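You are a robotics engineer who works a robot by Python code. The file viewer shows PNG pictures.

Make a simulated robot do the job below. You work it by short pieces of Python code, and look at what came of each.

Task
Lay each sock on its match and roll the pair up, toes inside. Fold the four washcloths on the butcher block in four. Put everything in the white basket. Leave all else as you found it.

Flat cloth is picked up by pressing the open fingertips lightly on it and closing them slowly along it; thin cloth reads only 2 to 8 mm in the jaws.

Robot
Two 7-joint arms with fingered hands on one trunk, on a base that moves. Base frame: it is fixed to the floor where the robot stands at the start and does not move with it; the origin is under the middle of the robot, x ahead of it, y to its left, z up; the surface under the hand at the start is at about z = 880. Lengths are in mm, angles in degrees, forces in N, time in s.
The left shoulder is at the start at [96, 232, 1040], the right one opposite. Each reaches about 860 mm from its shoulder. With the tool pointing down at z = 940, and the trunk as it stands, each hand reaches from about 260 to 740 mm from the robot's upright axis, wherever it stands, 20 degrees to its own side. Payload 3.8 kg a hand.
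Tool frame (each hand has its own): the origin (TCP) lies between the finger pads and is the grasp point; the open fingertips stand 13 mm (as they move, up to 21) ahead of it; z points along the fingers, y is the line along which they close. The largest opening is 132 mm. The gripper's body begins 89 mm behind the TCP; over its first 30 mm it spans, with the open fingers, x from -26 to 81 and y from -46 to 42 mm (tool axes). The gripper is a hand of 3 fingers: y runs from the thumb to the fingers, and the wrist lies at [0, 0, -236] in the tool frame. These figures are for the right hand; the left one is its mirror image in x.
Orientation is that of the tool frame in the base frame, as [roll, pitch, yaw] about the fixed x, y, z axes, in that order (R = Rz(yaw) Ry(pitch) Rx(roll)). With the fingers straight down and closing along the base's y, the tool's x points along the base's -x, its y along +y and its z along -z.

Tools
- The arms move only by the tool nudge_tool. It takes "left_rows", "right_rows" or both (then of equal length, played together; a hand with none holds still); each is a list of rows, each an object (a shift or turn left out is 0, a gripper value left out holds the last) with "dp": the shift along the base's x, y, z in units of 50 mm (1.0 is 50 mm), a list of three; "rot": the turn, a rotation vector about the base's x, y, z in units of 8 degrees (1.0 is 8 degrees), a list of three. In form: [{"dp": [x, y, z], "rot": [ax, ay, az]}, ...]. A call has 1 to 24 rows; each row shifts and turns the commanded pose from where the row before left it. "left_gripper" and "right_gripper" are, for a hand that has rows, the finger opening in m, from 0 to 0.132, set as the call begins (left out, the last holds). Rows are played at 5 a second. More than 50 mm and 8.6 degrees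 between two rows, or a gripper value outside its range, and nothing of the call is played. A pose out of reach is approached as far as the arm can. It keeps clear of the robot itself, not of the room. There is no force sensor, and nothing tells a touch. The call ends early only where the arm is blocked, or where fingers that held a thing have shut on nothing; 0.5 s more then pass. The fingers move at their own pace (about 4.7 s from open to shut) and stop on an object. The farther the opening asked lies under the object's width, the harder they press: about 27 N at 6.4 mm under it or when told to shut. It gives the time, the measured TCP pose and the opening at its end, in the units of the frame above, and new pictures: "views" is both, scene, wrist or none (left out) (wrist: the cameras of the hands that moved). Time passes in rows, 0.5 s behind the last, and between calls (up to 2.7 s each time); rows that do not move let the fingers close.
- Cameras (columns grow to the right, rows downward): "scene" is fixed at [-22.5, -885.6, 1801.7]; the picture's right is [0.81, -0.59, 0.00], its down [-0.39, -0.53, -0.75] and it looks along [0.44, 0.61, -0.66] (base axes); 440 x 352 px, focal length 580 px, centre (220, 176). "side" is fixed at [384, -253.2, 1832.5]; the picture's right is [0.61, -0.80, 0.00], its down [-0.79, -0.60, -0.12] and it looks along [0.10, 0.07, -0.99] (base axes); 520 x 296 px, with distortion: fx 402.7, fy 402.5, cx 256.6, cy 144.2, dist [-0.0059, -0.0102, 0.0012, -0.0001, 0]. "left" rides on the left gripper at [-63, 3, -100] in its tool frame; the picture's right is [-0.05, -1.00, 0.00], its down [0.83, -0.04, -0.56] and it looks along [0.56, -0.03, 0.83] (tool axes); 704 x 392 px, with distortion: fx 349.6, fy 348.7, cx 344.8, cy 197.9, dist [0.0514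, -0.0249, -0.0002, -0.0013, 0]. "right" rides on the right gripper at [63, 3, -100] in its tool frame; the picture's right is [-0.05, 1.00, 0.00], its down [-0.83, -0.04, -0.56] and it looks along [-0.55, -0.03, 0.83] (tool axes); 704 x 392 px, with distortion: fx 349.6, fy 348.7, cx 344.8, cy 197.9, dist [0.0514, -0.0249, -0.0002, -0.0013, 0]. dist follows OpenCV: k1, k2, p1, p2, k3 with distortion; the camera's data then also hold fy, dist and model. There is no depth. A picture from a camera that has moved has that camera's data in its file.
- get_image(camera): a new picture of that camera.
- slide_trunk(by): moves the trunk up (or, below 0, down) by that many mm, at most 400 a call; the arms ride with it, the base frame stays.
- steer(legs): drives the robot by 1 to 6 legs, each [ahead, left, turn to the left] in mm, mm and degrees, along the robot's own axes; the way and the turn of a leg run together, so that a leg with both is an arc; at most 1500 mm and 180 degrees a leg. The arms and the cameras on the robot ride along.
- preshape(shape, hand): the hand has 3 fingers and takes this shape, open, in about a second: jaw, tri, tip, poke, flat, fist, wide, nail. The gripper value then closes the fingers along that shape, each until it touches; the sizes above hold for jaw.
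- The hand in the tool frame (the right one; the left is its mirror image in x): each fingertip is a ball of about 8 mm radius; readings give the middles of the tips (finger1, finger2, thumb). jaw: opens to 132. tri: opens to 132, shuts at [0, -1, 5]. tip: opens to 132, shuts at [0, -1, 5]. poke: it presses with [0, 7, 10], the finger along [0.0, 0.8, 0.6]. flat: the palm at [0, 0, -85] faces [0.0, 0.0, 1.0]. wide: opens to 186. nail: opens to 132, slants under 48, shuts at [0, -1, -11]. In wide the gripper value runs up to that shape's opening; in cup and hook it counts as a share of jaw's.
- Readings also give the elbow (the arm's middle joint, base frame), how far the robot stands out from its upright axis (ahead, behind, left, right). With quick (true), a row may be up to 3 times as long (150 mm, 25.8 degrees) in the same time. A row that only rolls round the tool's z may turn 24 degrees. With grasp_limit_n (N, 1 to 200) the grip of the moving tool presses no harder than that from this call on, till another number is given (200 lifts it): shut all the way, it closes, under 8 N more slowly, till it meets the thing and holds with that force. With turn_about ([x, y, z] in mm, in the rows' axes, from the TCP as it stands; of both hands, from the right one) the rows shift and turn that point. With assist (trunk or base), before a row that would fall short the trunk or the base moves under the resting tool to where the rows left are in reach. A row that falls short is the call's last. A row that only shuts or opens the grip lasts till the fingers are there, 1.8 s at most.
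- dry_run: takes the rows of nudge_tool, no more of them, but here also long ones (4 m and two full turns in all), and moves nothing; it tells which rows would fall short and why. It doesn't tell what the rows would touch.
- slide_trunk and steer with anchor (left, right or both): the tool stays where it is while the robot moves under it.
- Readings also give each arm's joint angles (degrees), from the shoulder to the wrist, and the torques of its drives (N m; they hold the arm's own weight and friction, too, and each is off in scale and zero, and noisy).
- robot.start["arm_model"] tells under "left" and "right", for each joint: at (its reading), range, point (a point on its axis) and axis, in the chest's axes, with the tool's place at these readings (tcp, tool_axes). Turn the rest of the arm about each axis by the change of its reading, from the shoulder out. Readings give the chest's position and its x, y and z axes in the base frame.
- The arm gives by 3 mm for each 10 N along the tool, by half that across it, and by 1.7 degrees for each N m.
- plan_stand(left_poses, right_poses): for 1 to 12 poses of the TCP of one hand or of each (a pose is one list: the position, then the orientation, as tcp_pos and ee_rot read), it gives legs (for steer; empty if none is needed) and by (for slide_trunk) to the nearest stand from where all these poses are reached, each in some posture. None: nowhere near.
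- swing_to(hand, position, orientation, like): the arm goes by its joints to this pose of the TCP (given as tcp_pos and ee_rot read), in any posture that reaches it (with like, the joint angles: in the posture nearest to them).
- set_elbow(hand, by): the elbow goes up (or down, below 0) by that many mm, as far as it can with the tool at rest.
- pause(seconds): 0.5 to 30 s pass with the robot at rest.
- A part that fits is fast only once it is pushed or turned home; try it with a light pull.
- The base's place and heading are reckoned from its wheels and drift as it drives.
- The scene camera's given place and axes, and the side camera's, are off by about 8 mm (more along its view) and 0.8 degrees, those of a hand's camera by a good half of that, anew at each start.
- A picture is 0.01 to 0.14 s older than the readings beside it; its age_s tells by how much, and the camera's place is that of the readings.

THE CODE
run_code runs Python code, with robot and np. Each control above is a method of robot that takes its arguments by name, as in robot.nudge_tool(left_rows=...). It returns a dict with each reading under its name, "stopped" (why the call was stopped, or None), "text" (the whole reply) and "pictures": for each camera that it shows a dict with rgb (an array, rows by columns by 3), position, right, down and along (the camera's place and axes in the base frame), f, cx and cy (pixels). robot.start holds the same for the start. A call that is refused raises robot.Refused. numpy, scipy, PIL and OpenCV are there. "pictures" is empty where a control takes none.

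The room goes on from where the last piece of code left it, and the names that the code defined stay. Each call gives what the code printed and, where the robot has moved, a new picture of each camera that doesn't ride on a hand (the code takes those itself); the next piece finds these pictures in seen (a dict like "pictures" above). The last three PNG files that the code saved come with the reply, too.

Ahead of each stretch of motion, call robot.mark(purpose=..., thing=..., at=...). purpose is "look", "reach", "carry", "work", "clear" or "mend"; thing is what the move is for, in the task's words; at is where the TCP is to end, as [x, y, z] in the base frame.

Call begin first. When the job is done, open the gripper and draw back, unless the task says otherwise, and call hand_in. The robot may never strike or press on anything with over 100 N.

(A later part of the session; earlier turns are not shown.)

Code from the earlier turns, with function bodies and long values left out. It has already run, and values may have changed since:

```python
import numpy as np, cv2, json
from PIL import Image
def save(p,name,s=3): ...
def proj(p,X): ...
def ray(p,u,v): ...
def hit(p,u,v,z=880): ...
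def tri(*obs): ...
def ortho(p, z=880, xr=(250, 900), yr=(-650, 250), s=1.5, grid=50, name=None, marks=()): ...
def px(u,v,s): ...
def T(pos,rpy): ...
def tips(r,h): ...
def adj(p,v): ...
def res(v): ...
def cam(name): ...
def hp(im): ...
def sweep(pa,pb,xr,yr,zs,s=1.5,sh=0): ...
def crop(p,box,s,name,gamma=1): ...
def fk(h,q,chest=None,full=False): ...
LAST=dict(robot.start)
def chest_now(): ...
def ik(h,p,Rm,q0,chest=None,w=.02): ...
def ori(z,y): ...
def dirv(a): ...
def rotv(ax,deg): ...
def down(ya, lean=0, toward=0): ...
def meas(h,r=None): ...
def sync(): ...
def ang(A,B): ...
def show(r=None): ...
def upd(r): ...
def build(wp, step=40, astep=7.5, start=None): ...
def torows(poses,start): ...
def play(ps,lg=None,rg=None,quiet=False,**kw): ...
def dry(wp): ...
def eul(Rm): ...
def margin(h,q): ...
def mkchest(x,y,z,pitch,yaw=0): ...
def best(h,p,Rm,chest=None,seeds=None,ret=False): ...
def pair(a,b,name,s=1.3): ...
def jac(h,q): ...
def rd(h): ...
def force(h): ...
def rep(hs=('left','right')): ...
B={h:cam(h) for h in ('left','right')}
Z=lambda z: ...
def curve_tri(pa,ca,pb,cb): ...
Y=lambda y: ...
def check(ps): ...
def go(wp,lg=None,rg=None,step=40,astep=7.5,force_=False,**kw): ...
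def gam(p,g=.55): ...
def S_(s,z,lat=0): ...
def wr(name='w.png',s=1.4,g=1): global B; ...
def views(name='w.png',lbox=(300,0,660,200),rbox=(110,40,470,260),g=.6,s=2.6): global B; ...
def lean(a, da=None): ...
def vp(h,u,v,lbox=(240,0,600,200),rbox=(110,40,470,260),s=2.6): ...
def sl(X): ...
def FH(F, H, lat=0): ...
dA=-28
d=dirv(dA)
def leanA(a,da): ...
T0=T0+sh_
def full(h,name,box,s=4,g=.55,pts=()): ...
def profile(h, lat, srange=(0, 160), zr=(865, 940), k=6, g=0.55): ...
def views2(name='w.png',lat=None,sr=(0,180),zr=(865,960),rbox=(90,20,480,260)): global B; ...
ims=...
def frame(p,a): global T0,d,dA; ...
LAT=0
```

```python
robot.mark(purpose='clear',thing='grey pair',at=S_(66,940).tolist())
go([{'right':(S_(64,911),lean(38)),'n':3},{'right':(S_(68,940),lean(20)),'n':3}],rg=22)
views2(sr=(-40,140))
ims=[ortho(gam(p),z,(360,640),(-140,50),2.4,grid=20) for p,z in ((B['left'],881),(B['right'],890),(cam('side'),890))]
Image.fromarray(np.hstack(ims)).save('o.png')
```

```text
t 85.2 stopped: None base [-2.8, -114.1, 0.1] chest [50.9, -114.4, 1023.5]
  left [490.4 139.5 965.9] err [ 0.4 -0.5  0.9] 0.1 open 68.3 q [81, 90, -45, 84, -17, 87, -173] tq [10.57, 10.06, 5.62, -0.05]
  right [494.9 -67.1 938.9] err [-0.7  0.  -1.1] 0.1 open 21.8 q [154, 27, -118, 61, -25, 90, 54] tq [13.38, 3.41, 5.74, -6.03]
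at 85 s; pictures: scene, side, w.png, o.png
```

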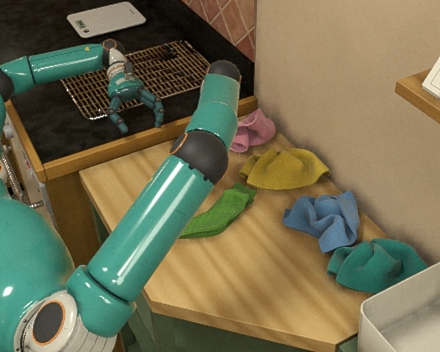

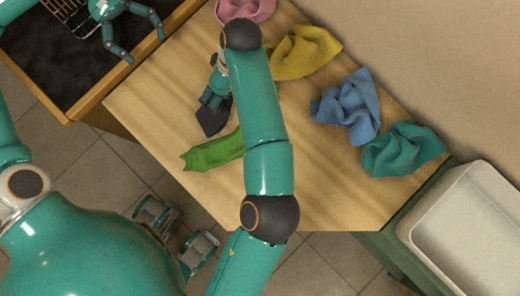

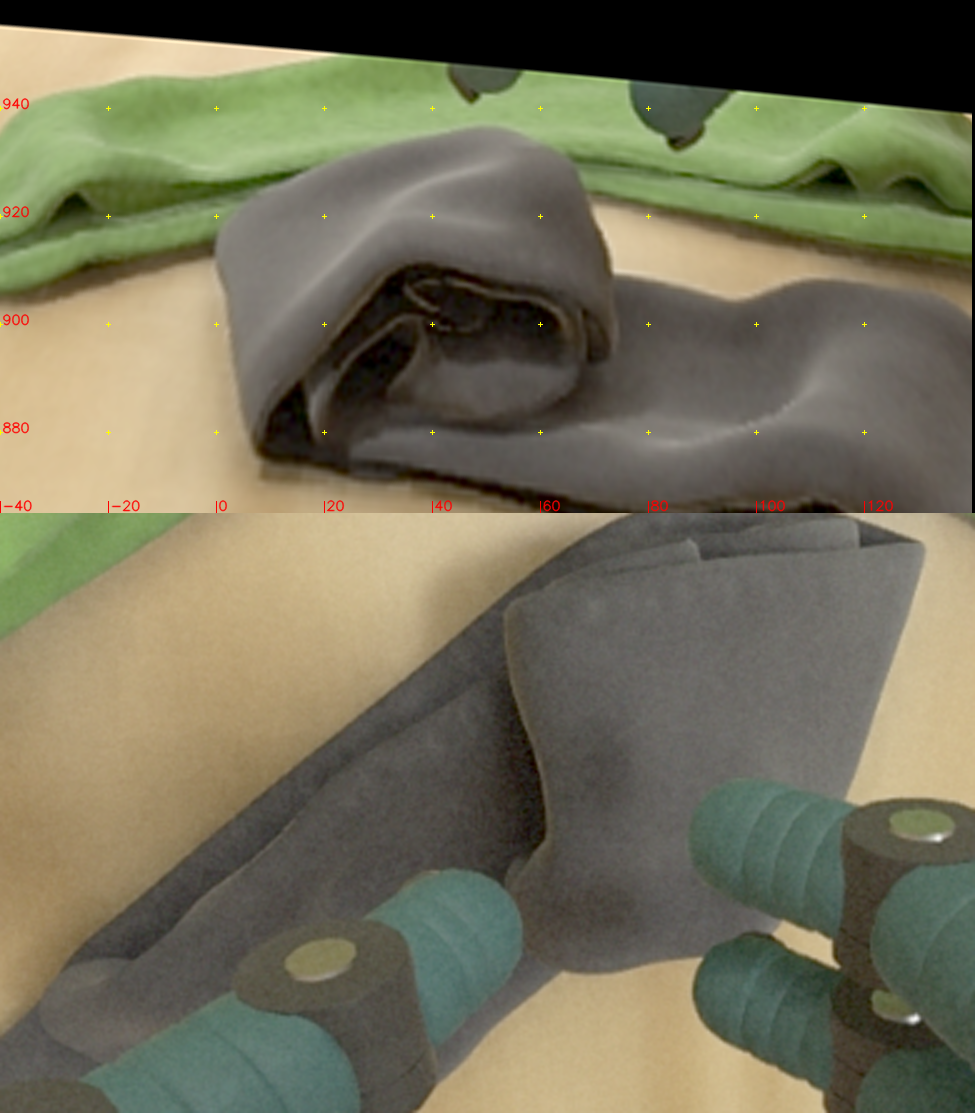

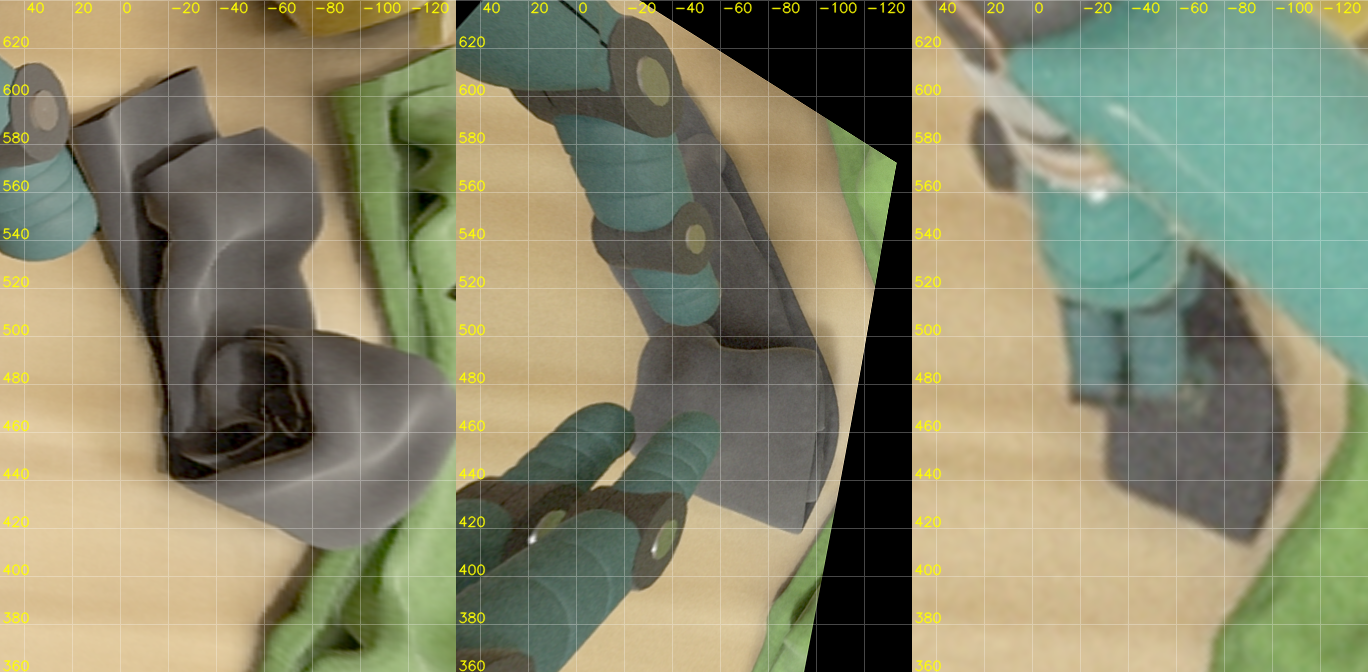

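```python
frame((428,-56),4)
ZO=4.0  # left arm reads about 4 mm higher than the right
p1,op=FH((-14,883+ZO),(38,900+ZO));print(op)
robot.mark(purpose='reach',thing='grey roll',at=p1[0].tolist())
RR=down(190,18,100)
go([{'right':((490,-140,985),down(182,10,100)),'left':((480,120,1000),down(40,40,-95))},
    {'right':((490,-215,975),RR),'left':((465,60,1005),down(110,10,-90))},
    {'left':(p1[0]+Z(50)-5*d,down(184,12,4))}],lg=op,rg=132,astep=8.4)
wr(g=.6,s=1.3)
ims=[ortho(gam(p),z,(360,640),(-140,50),2.4,grid=20,marks=[S_(s,0) for s in (0,38,65)]) for p,z in ((B['left'],893),(B['right'],879))]
Image.fromarray(np.hstack(ims)).save('o.png')
```

```text
38.70831746635972
t 91.1 stopped: None base [-2.8, -114.1, 0.1] chest [51.1, -114.4, 1023.1]
  left [432.7 -57.4 950.5] err [ 0.1 -1.7  1. ] 0.3 open 38.8 q [139, 58, -75, 119, -76, 92, 96] tq [12.27, 2.72, 4.89, -2.38]
  right [ 490. -214.  974.] err [ 0.  1. -1.] 0.2 open 130.6 q [148, 71, -97, 101, -50, 76, 46] tq [10.5, 0.62, 8.56, -3.46]
at 91 s; pictures: scene, side, w.png, o.png
```

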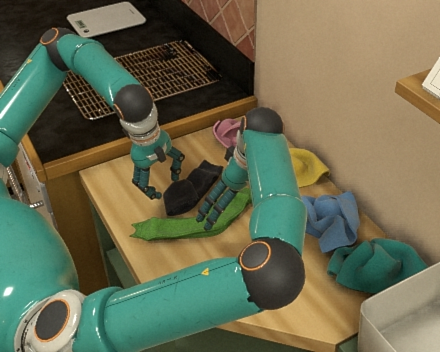

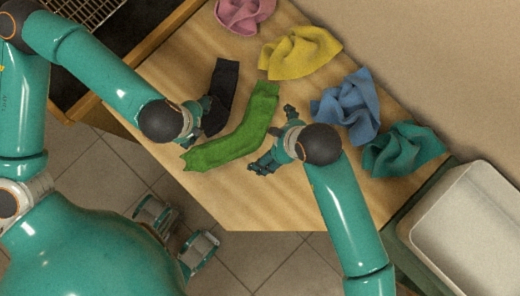

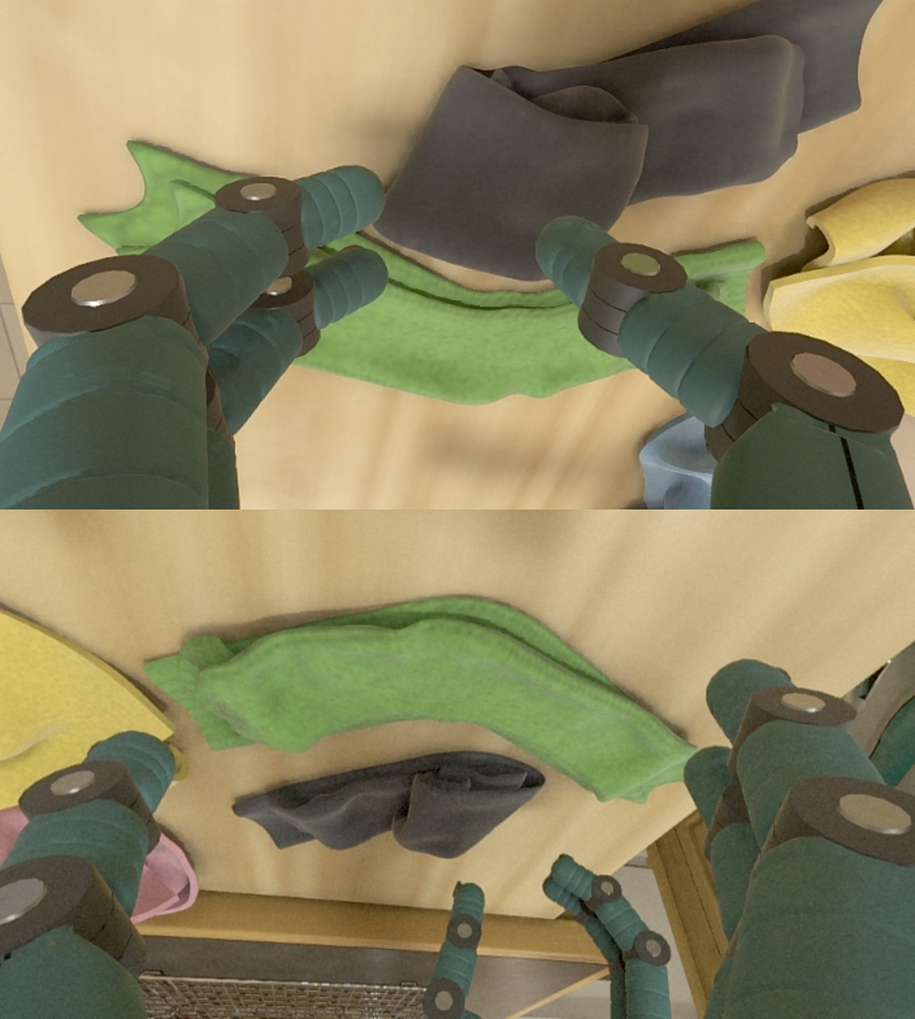

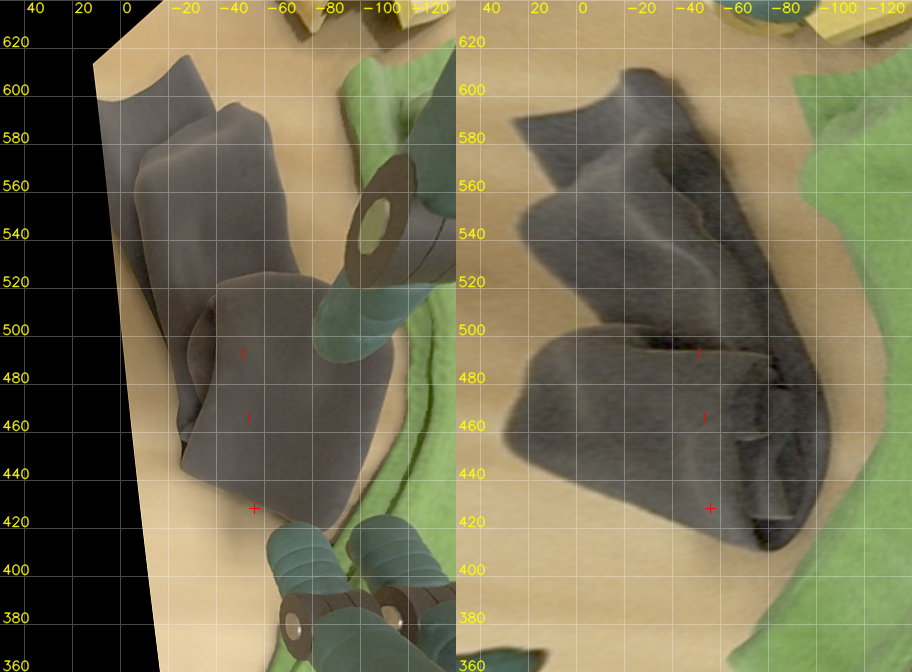

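```python
frame((431,-55),-12)
p1,op=FH((-15,887.5),(37,905));print(op)
robot.mark(purpose='work',thing='grey roll',at=[530,-42,918])
go([{'left':(p1[0]+Z(20)-3*d,p1[1]),'n':3},{'left':p1,'step':10}])
p2,_=FH((13,889),(31,901))
go([{'left':p2,'n':7},{'n':2}],lg=0,grasp_limit_n=12)
print(LAST['left_fingertips'])
def views3(name='w.png',lat=-33,sr=(-40,160),zr=(865,970),box=(200,20,590,260),obs='right',own='left'):
    global B
    B={h:cam(h) for h in ('left','right')}
    a=profile(obs,lat,sr,zr,k=4.8);b=full(own,None,box,s=2.45)
    w=max(a.shape[1],b.shape[1]);Image.fromarray(np.vstack([np.pad(i,((0,0),(0,w-i.shape[1]),(0,0))) for i in (a,b)])).save(name)
views3('w0.png')
frame((431,-55),6)
go([{'left':(S_(26,925),lean(-12,-6)),'n':3},{'left':(S_(48,946),lean(8,2)),'n':3},{'left':(S_(72,946),lean(24,10)),'n':3}],astep=8.3)
views3()
```

```text
38.865745233250955
t 92.7 stopped: None base [-2.8, -114.0, 0.1] chest [50.8, -114.3, 1023.3]
  left [439.3 -58.4 901.5] err [-0.1 -1.6  1.3] 0.3 open 38.8 q [133, 60, -78, 128, -89, 84, 86] tq [11.32, 1.36, 4.02, -1.26]
  right [ 489.7 -214.   974.1] err [-0.3  1.  -0.9] 0.3 open 130.6 q [148, 71, -97, 101, -50, 76, 46] tq [10.57, 0.06, 8.36, -3.7]
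t 95.2 stopped: None base [-2.8, -114.0, 0.1] chest [50.9, -114.3, 1023.2]
  left [449.  -60.7 898.8] err [-0.3 -1.8  0.6] 0.2 open 0.0 q [132, 61, -80, 138, -108, 85, 98] tq [11.1, 1.82, 4.03, -1.72]
  right [ 489.9 -214.   974. ] err [-0.1  1.  -1. ] 0.2 open 130.6 q [148, 71, -97, 101, -50, 76, 46] tq [10.69, 0.24, 8.44, -3.71]
[[-12.0, 6.1, 6.5], [11.3, 5.0, 6.9], [-0.1, -13.6, 7.0]]
t 97.9 stopped: None base [-2.8, -114.1, 0.1] chest [50.8, -114.5, 1023.1]
  left [502.5 -49.1 946. ] err [-0.1 -1.6  0. ] 0.1 open 0.0 q [131, 47, -77, 72, -55, 108, 70] tq [16.34, 4.07, 5.33, -1.33]
  right [ 489.7 -214.1  974.1] err [-0.3  0.9 -0.9] 0.3 open 130.6 q [148, 71, -97, 101, -50, 76, 46] tq [10.38, 0.52, 8.39, -3.62]
at 98 s; pictures: scene, side, w0.png, w.png
```

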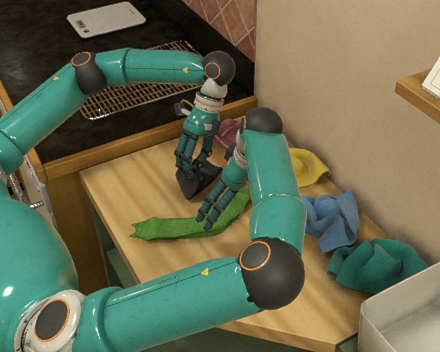

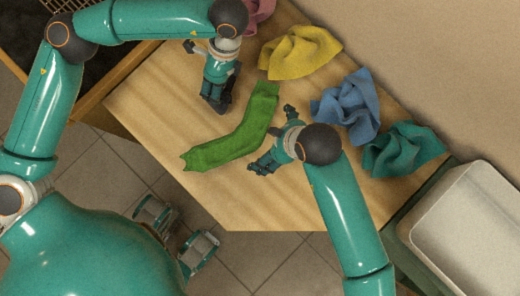

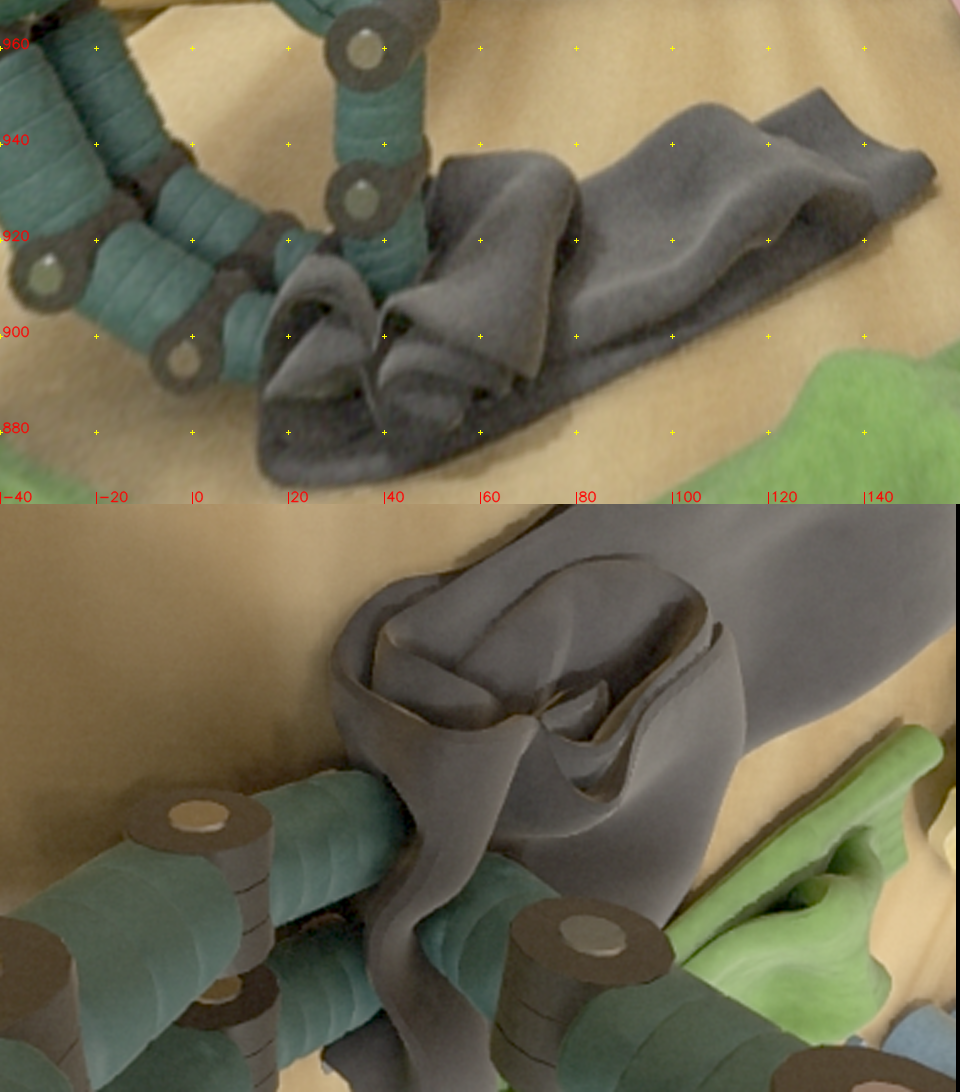

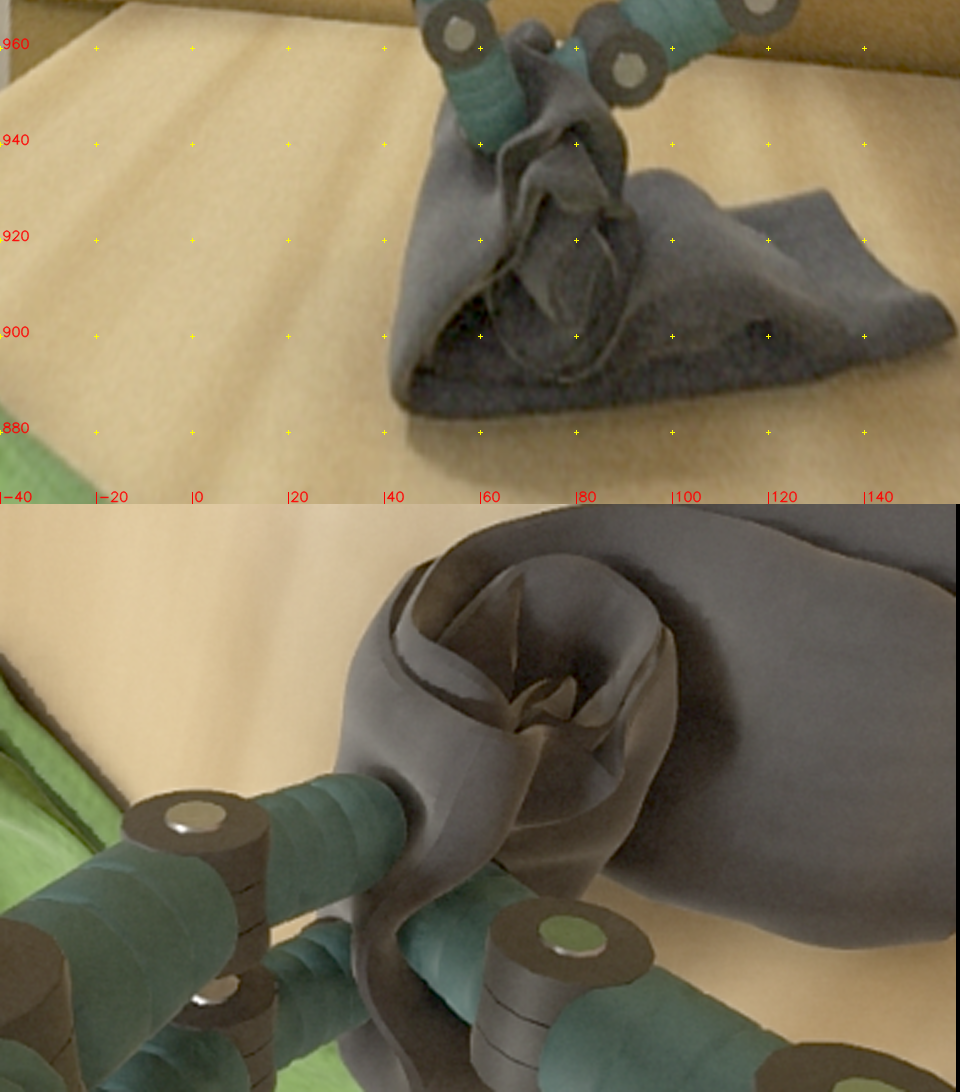

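```python
ims=[ortho(gam(p),z,(400,680),(-140,60),2.4,grid=20,marks=[meas('left')[0]]) for p,z in ((B['left'],888),(B['right'],880),(cam('side'),886))]
Image.fromarray(np.hstack(ims)).save('o.png')
```

```text
at 98 s; pictures: o.png
```

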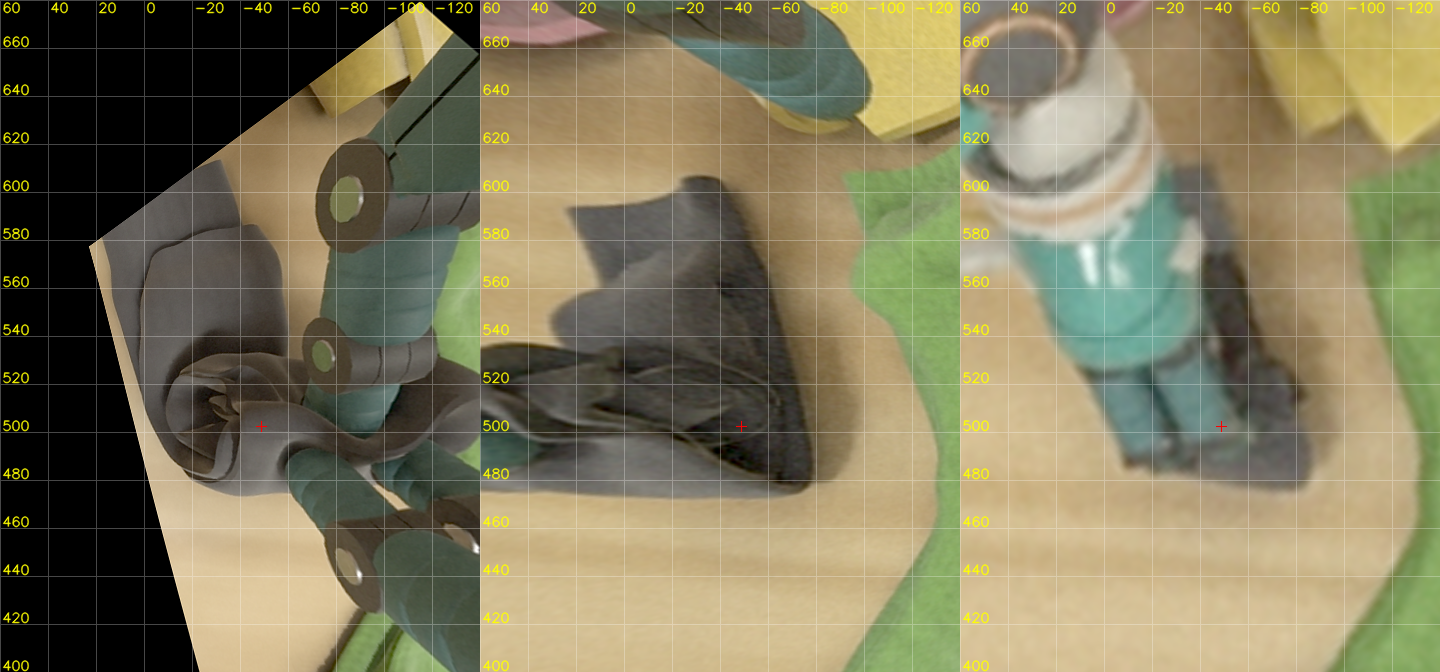

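```python
frame((480,-46),17)
go([{'left':(S_(40,934),lean(36,15)),'n':3},{'left':(S_(52,915),lean(46)),'n':3}])
views3('w0.png',sr=(-40,160))
go([{'left':(S_(52,916),lean(46)),'n':2}],lg=16,grasp_limit_n=200)
print([sl(t) for t in tips(LAST,'left')])
views3(sr=(-40,160))
```

```text
t 99.7 stopped: None base [-2.8, -114.1, 0.1] chest [50.6, -114.4, 1023.9]
  left [530.1 -33.1 915.9] err [ 0.4 -2.3  0.9] 0.1 open 0.0 q [134, 35, -114, 38, -21, 115, 48] tq [18.06, 4.32, 2.56, -2.45]
  right [ 489.8 -214.1  973.6] err [-0.2  0.9 -1.4] 0.2 open 130.6 q [148, 71, -98, 101, -50, 76, 46] tq [11.12, 0.43, 8.85, -3.85]
t 101.1 stopped: None base [-2.8, -114.0, 0.1] chest [51.0, -114.4, 1023.4]
  left [530.1 -32.8 916.4] err [ 0.4 -2.   0.4] 0.2 open 16.7 q [134, 35, -113, 39, -21, 116, 48] tq [18.32, 4.24, 2.84, -3.03]
  right [ 490.  -214.1  974. ] err [ 0.   0.9 -1. ] 0.2 open 130.6 q [148, 71, -97, 101, -50, 76, 46] tq [10.62, 0.18, 8.32, -3.74]
[array([ 37.,  10., 925.]), array([ 37., -14., 925.]), array([ 61.,  -3., 902.])]
at 101 s; pictures: scene, side, w0.png, w.png
```

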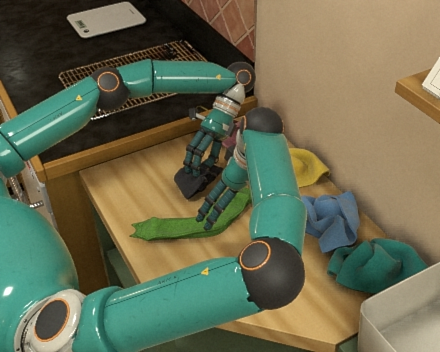

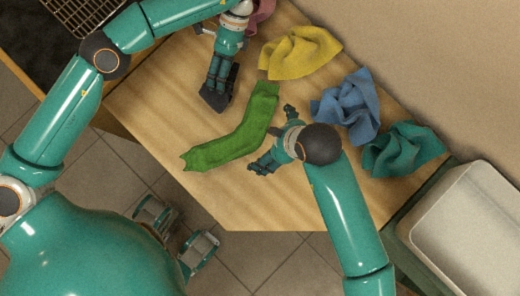

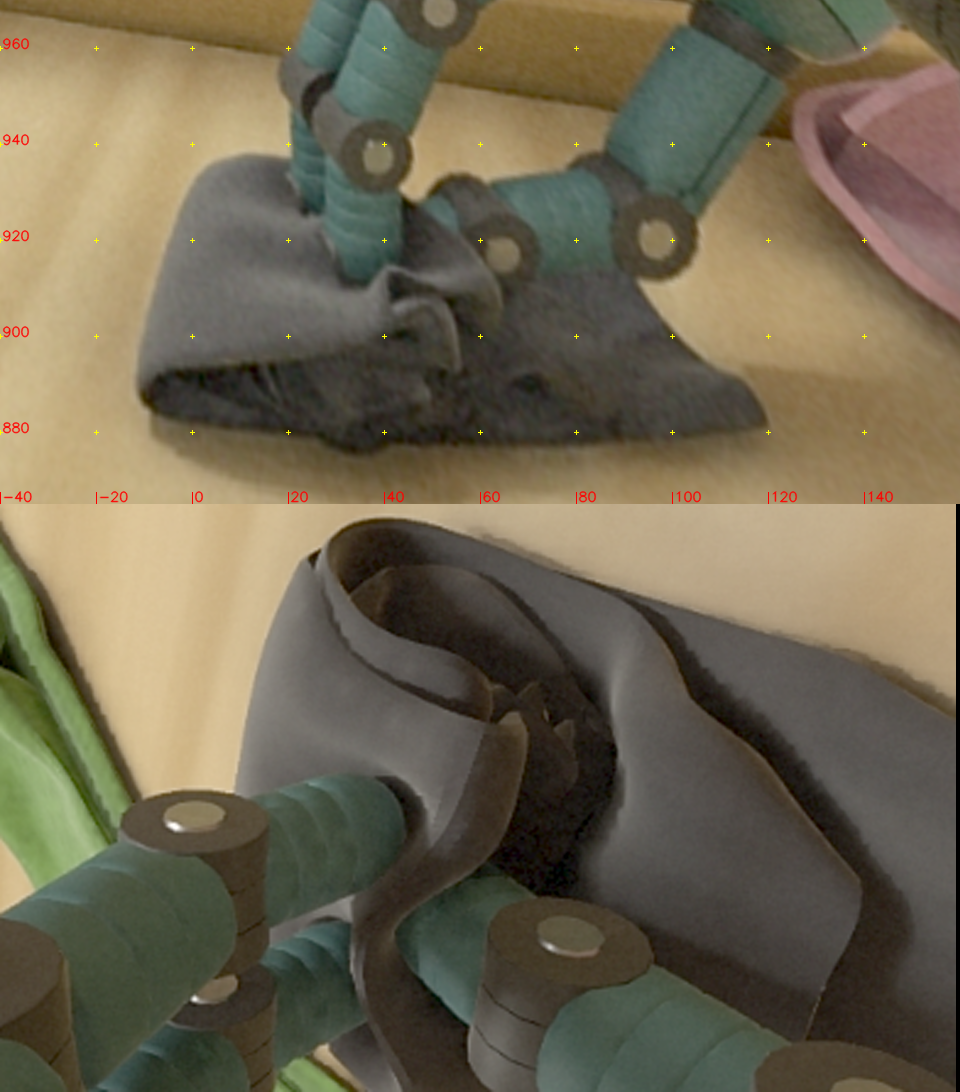

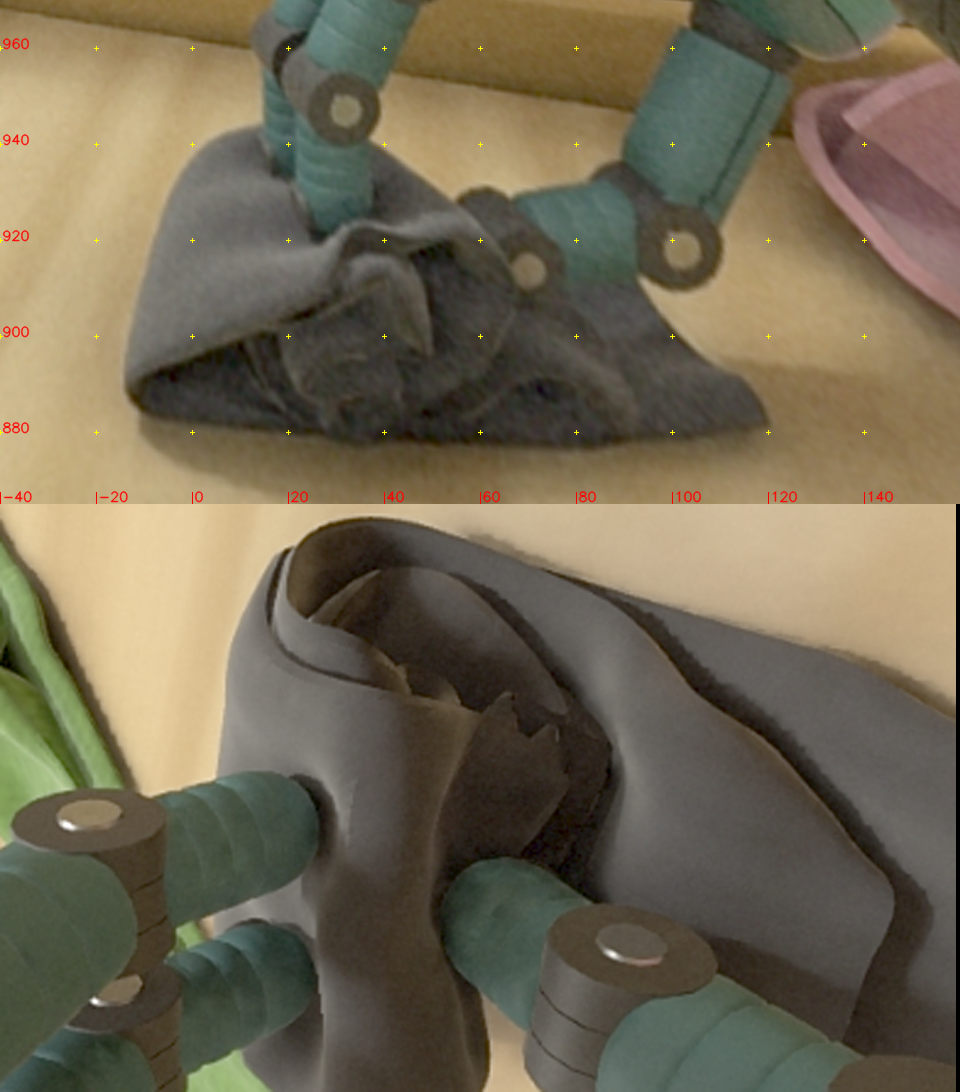

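```python
go([{'left':(S_(60,924),lean(34)),'n':3},{'left':(S_(56,958),lean(14)),'n':3},{'left':(S_(22,962),lean(-8)),'n':3}],lg=50)
views3(sr=(-60,140))
ims=[ortho(gam(p),z,(400,680),(-140,60),2.4,grid=20,marks=[S_(0,0)]) for p,z in ((B['left'],890),(B['right'],880))]
Image.fromarray(np.hstack(ims)).save('o.png')
```

```text
t 103.4 stopped: None base [-2.8, -114.1, 0.1] chest [51.2, -114.5, 1023.3]
  left [501.4 -41.4 962.1] err [ 0.4 -1.8  0.1] 0.4 open 50.0 q [161, 55, -109, 102, -61, 77, 85] tq [13.44, 1.35, 4.38, -3.42]
  right [ 489.9 -214.2  973.8] err [-0.1  0.8 -1.2] 0.2 open 130.6 q [148, 71, -97, 101, -50, 76, 46] tq [10.98, 0.5, 8.75, -4.0]
at 103 s; pictures: scene, side, w.png, o.png
```

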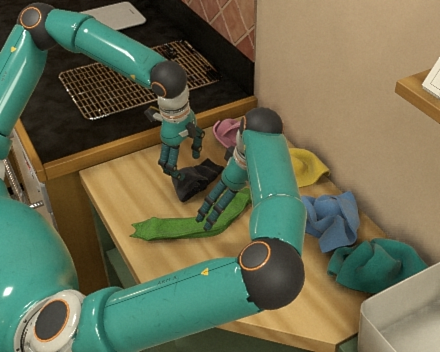

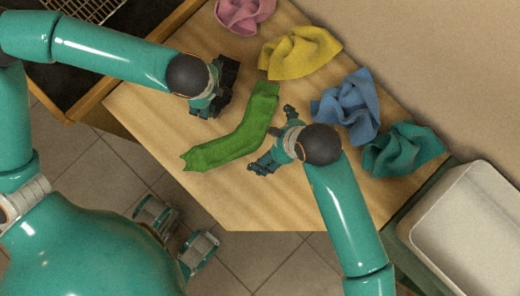

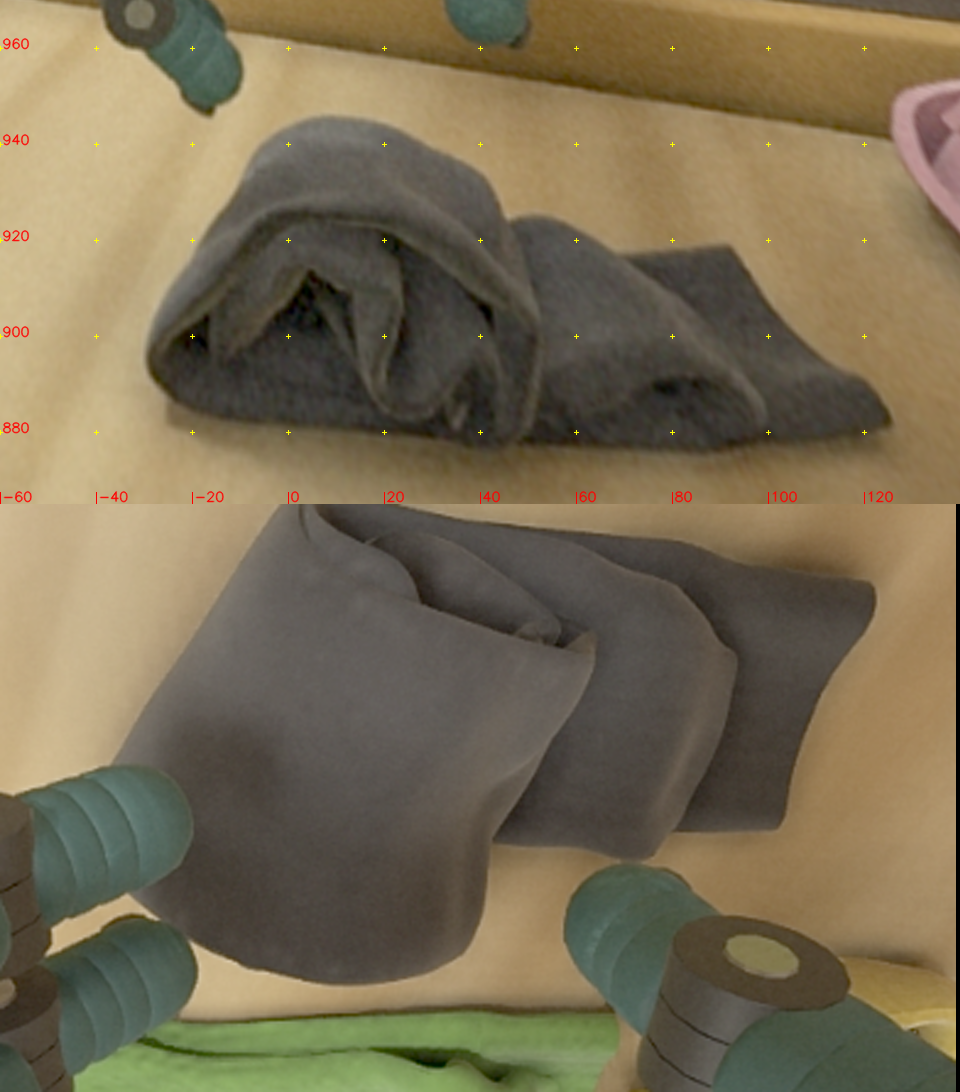

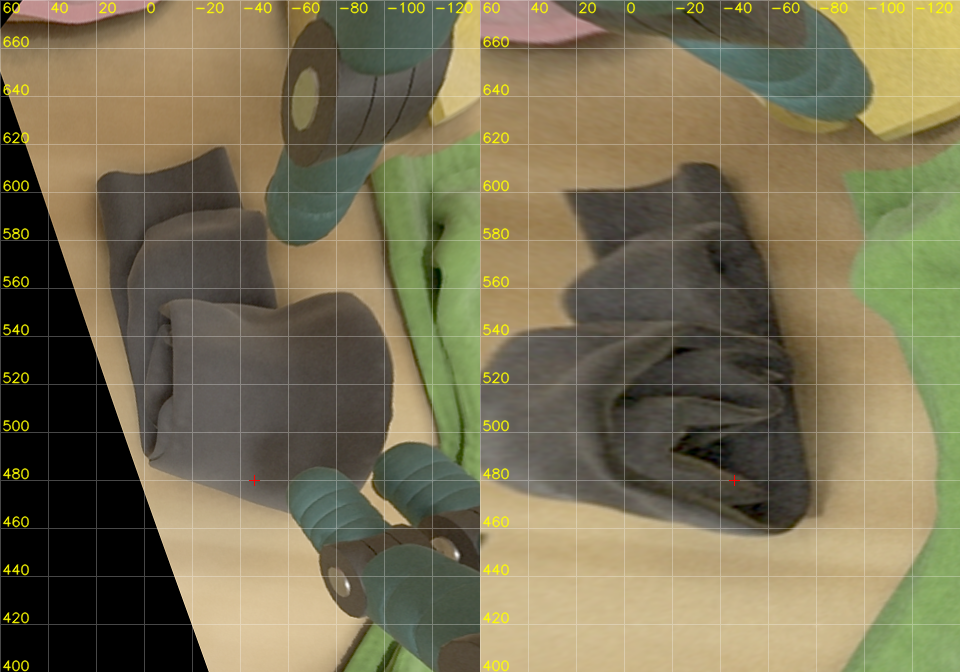

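```python
frame((473,-37),-6)
p1,op=FH((-14,887.5),(42,913));print(op)
robot.mark(purpose='work',thing='grey roll',at=[545,5,915])
go([{'left':(p1[0]+Z(32)-3*d,p1[1]),'n':3},{'left':p1,'step':11}],lg=op)
p2,_=FH((13,889),(31,901))
go([{'left':p2,'n':8},{'n':2}],lg=0,grasp_limit_n=12)
print(LAST['left_fingertips'])
views3('w0.png',sr=(-50,150))
frame((473,-37),10)
go([{'left':(S_(12,918,10),lean(-16,-2)),'n':3},{'left':(S_(12,940,24),lean(4,4)),'n':3},{'left':(S_(36,942,28),lean(22,8)),'n':3}],astep=8.3)
views3(lat=-5,sr=(-50,150))
ims=[ortho(gam(p),z,(400,680),(-120,80),2.4,grid=20,marks=[meas('left')[0]]) for p,z in ((B['left'],888),(B['right'],880),(cam('side'),886))]
Image.fromarray(np.hstack(ims)).save('o.png')
```

```text
45.53251173160413
t 105.2 stopped: None base [-2.8, -114.1, 0.1] chest [50.7, -114.4, 1023.8]
  left [483.9 -39.9 905.6] err [-0.3 -1.7  1.7] 0.1 open 44.5 q [147, 63, -96, 126, -92, 73, 89] tq [10.91, 0.73, 3.97, -2.33]
  right [ 489.6 -214.1  974.2] err [-0.4  0.9 -0.8] 0.3 open 130.6 q [148, 71, -97, 101, -50, 76, 46] tq [10.47, 0.14, 8.37, -3.64]
t 107.7 stopped: None base [-2.8, -114.1, 0.1] chest [51.0, -114.4, 1023.7]
  left [491.4 -41.2 899. ] err [-0.2 -2.2  0.8] 0.1 open 0.0 q [145, 63, -98, 132, -106, 73, 99] tq [11.6, 1.69, 4.08, -2.18]
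  right [ 489.9 -214.1  974. ] err [-0.1  0.9 -1. ] 0.2 open 130.6 q [148, 71, -97, 101, -50, 76, 46] tq [10.78, 0.25, 8.42, -3.69]
[[-11.5, 6.3, 7.1], [11.3, 5.4, 6.7], [-0.8, -15.7, 6.3]]
t 111.1 stopped: None base [-2.8, -114.0, 0.1] chest [51.1, -114.4, 1024.1]
  left [503.5  -4.8 942.3] err [-0.1 -1.6  0.3] 0.2 open 0.0 q [139, 54, -94, 77, -48, 100, 60] tq [16.28, 3.14, 4.8, -1.7]
  right [ 490.1 -214.   974. ] err [ 0.1  1.  -1. ] 0.3 open 130.6 q [148, 71, -97, 101, -50, 76, 46] tq [10.27, 0.26, 8.4, -3.69]
at 111 s; pictures: scene, side, w0.png, w.png, o.png
```

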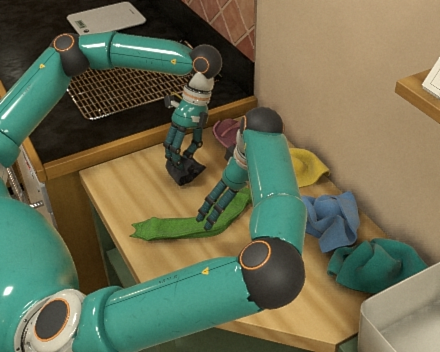

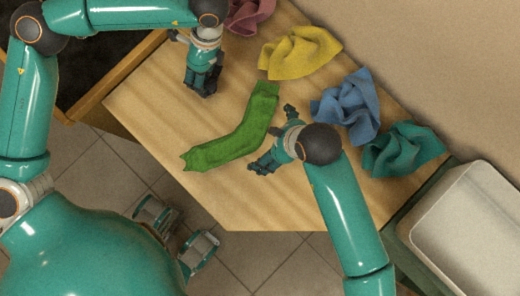

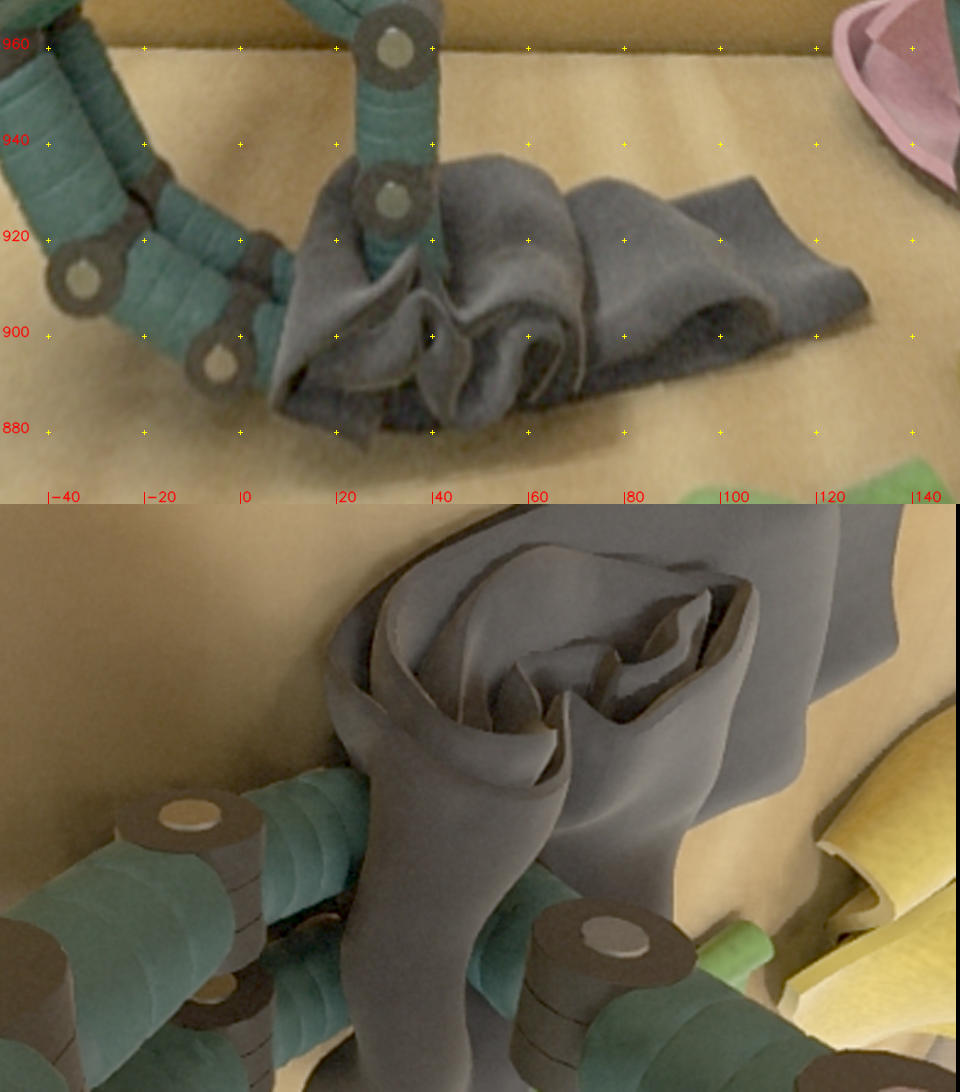

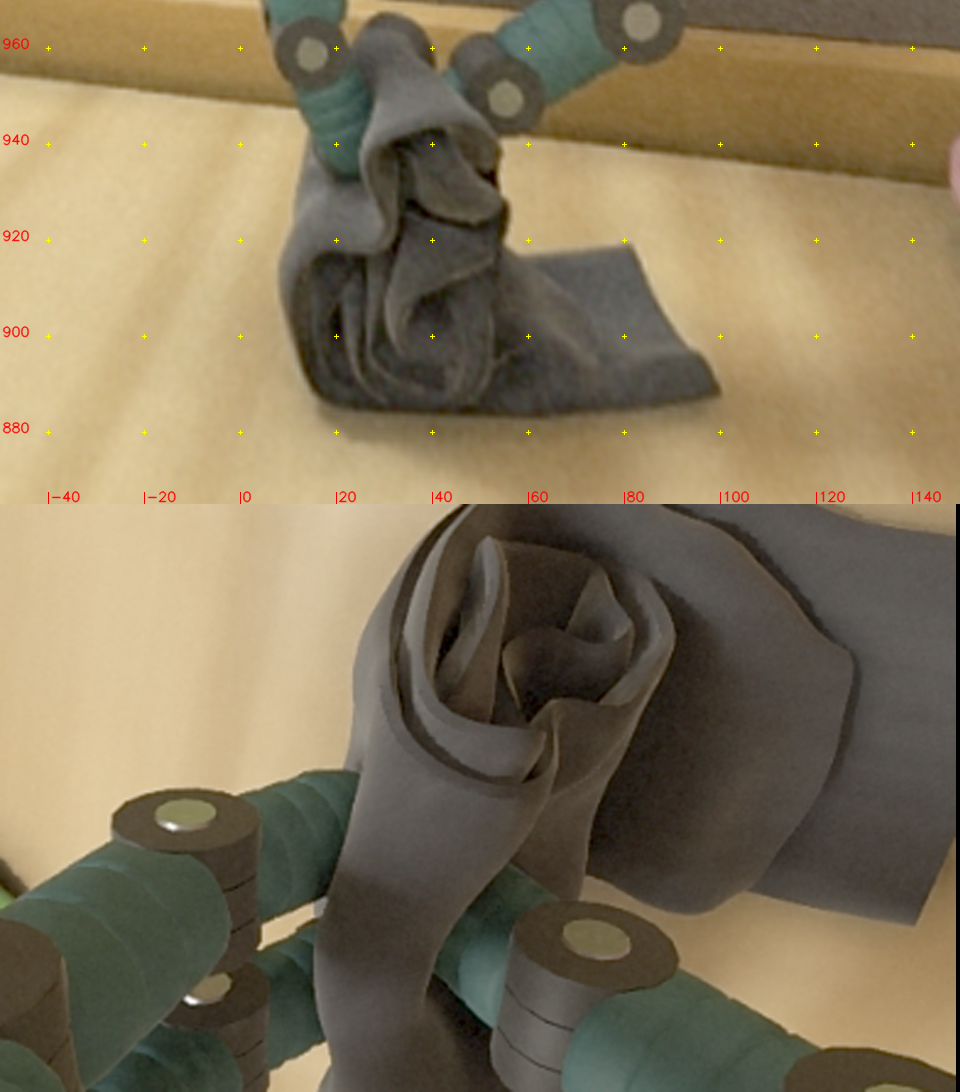

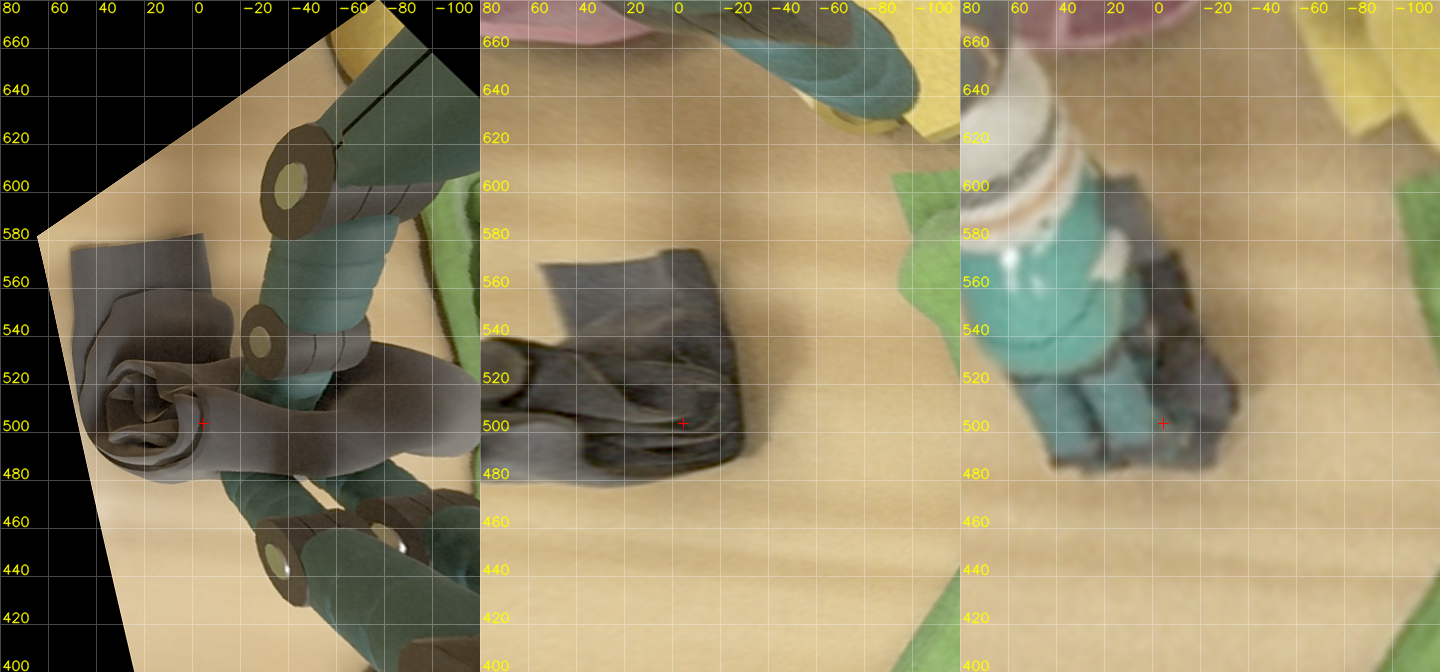

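```python
frame((490,14),8)
go([{'left':(S_(42,934),lean(36)),'n':3},{'left':(S_(62,917),lean(46)),'n':3},{'left':(S_(66,908),lean(44)),'n':2}])
views3('w0.png',sr=(-40,160))
robot.mark(purpose='clear',thing='grey roll',at=[540,60,975])
go([{'left':(S_(66,912),lean(44)),'n':3}],lg=30,grasp_limit_n=200,quiet=True)
go([{'left':(S_(74,928),lean(32)),'n':3},{'left':(S_(66,970),lean(12)),'n':3}])
views3(sr=(-40,160))
```

```text
DRY 8 rows: left hand would fall short: row 5, 6 (row 5: joint 6 at its end (1 is at the shoulder); short by 7.0 mm and 3.0 degrees; no clear posture reaches the last pose from here; it does with the base 100.0 mm ahead and 0.0 to the left; it does with the tool turned by [4.0, -30.0, 0.0] degrees about the base axes; with assist the robot looks for a place from which the rows are in reach) | left fingertips at the last pose, as now bent (base frame): [[544.0, 32.0, 908.0], [548.0, 9.0, 907.0], [561.0, 23.0, 896.0]]
Traceback (most recent call last):
  File "code49", line 3, in <module>
    go([{'left':(S_(42,934),lean(36)),'n':3},{'left':(S_(62,917),lean(46)),'n':3},{'left':(S_(66,908),lean(44)),'n':2}])
    ~~^^^^^^^^^^^^^^^^^^^^^^^^^^^^^^^^^^^^^^^^^^^^^^^^^^^^^^^^^^^^^^^^^^^^^^^^^^^^^^^^^^^^^^^^^^^^^^^^^^^^^^^^^^^^^^^^^^
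  File "code18", line 14, in go
    if not force_ and not check(ps): raise RuntimeError('not reachable, nothing moved')
                                     ^^^^^^^^^^^^^^^^^^^^^^^^^^^^^^^^^^^^^^^^^^^^^^^^^^
RuntimeError: not reachable, nothing moved
at 111 s; pictures: scene, side
```

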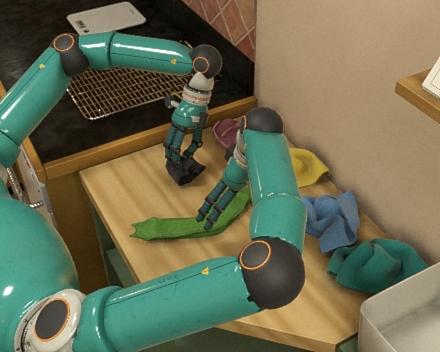

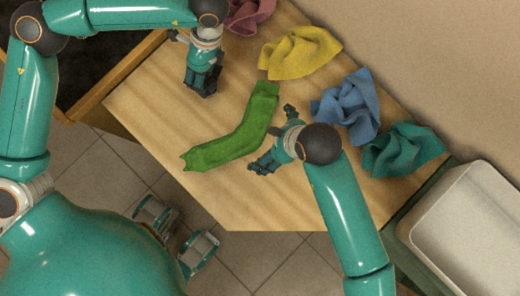

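```python
go([{'left':(S_(42,934),lean(33)),'n':3},{'left':(S_(62,917),lean(39,11)),'n':3},{'left':(S_(66,908),lean(39,11)),'n':2}])
views3('w0.png',sr=(-40,160))
robot.mark(purpose='clear',thing='grey roll',at=[550,23,970])
go([{'left':(S_(66,911),lean(38,11)),'n':3}],lg=30,grasp_limit_n=200,quiet=True)
go([{'left':(S_(72,928),lean(28,10)),'n':3},{'left':(S_(62,970),lean(10)),'n':3}])
views3(sr=(-40,160))
```

```text
t 113.1 stopped: None base [-2.8, -114.1, 0.1] chest [49.3, -114.4, 1030.9]
  left [554.7  21.2 909.2] err [-0.7 -2.   1.2] 0.2 open 0.0 q [135, 34, -128, 33, -21, 116, 31] tq [17.43, 3.9, 1.51, -3.27]
  right [ 489.6 -213.9  973.5] err [-0.4  1.1 -1.5] 0.2 open 130.6 q [146, 71, -96, 101, -51, 76, 47] tq [11.03, 0.82, 8.91, -3.2]
t 116.0 stopped: None base [-2.8, -114.1, 0.1] chest [51.0, -114.3, 1023.6]
  left [551.3  20.9 970.4] err [-0.1 -1.7  0.4] 0.2 open 30.9 q [155, 53, -116, 74, -44, 90, 49] tq [14.84, 1.2, 3.97, -3.4]
  right [ 490.  -214.1  973.9] err [ 0.   0.9 -1.1] 0.2 open 130.6 q [147, 71, -96, 101, -51, 76, 47] tq [10.89, 0.32, 8.42, -3.51]
at 116 s; pictures: scene, side, w0.png, w.png
```

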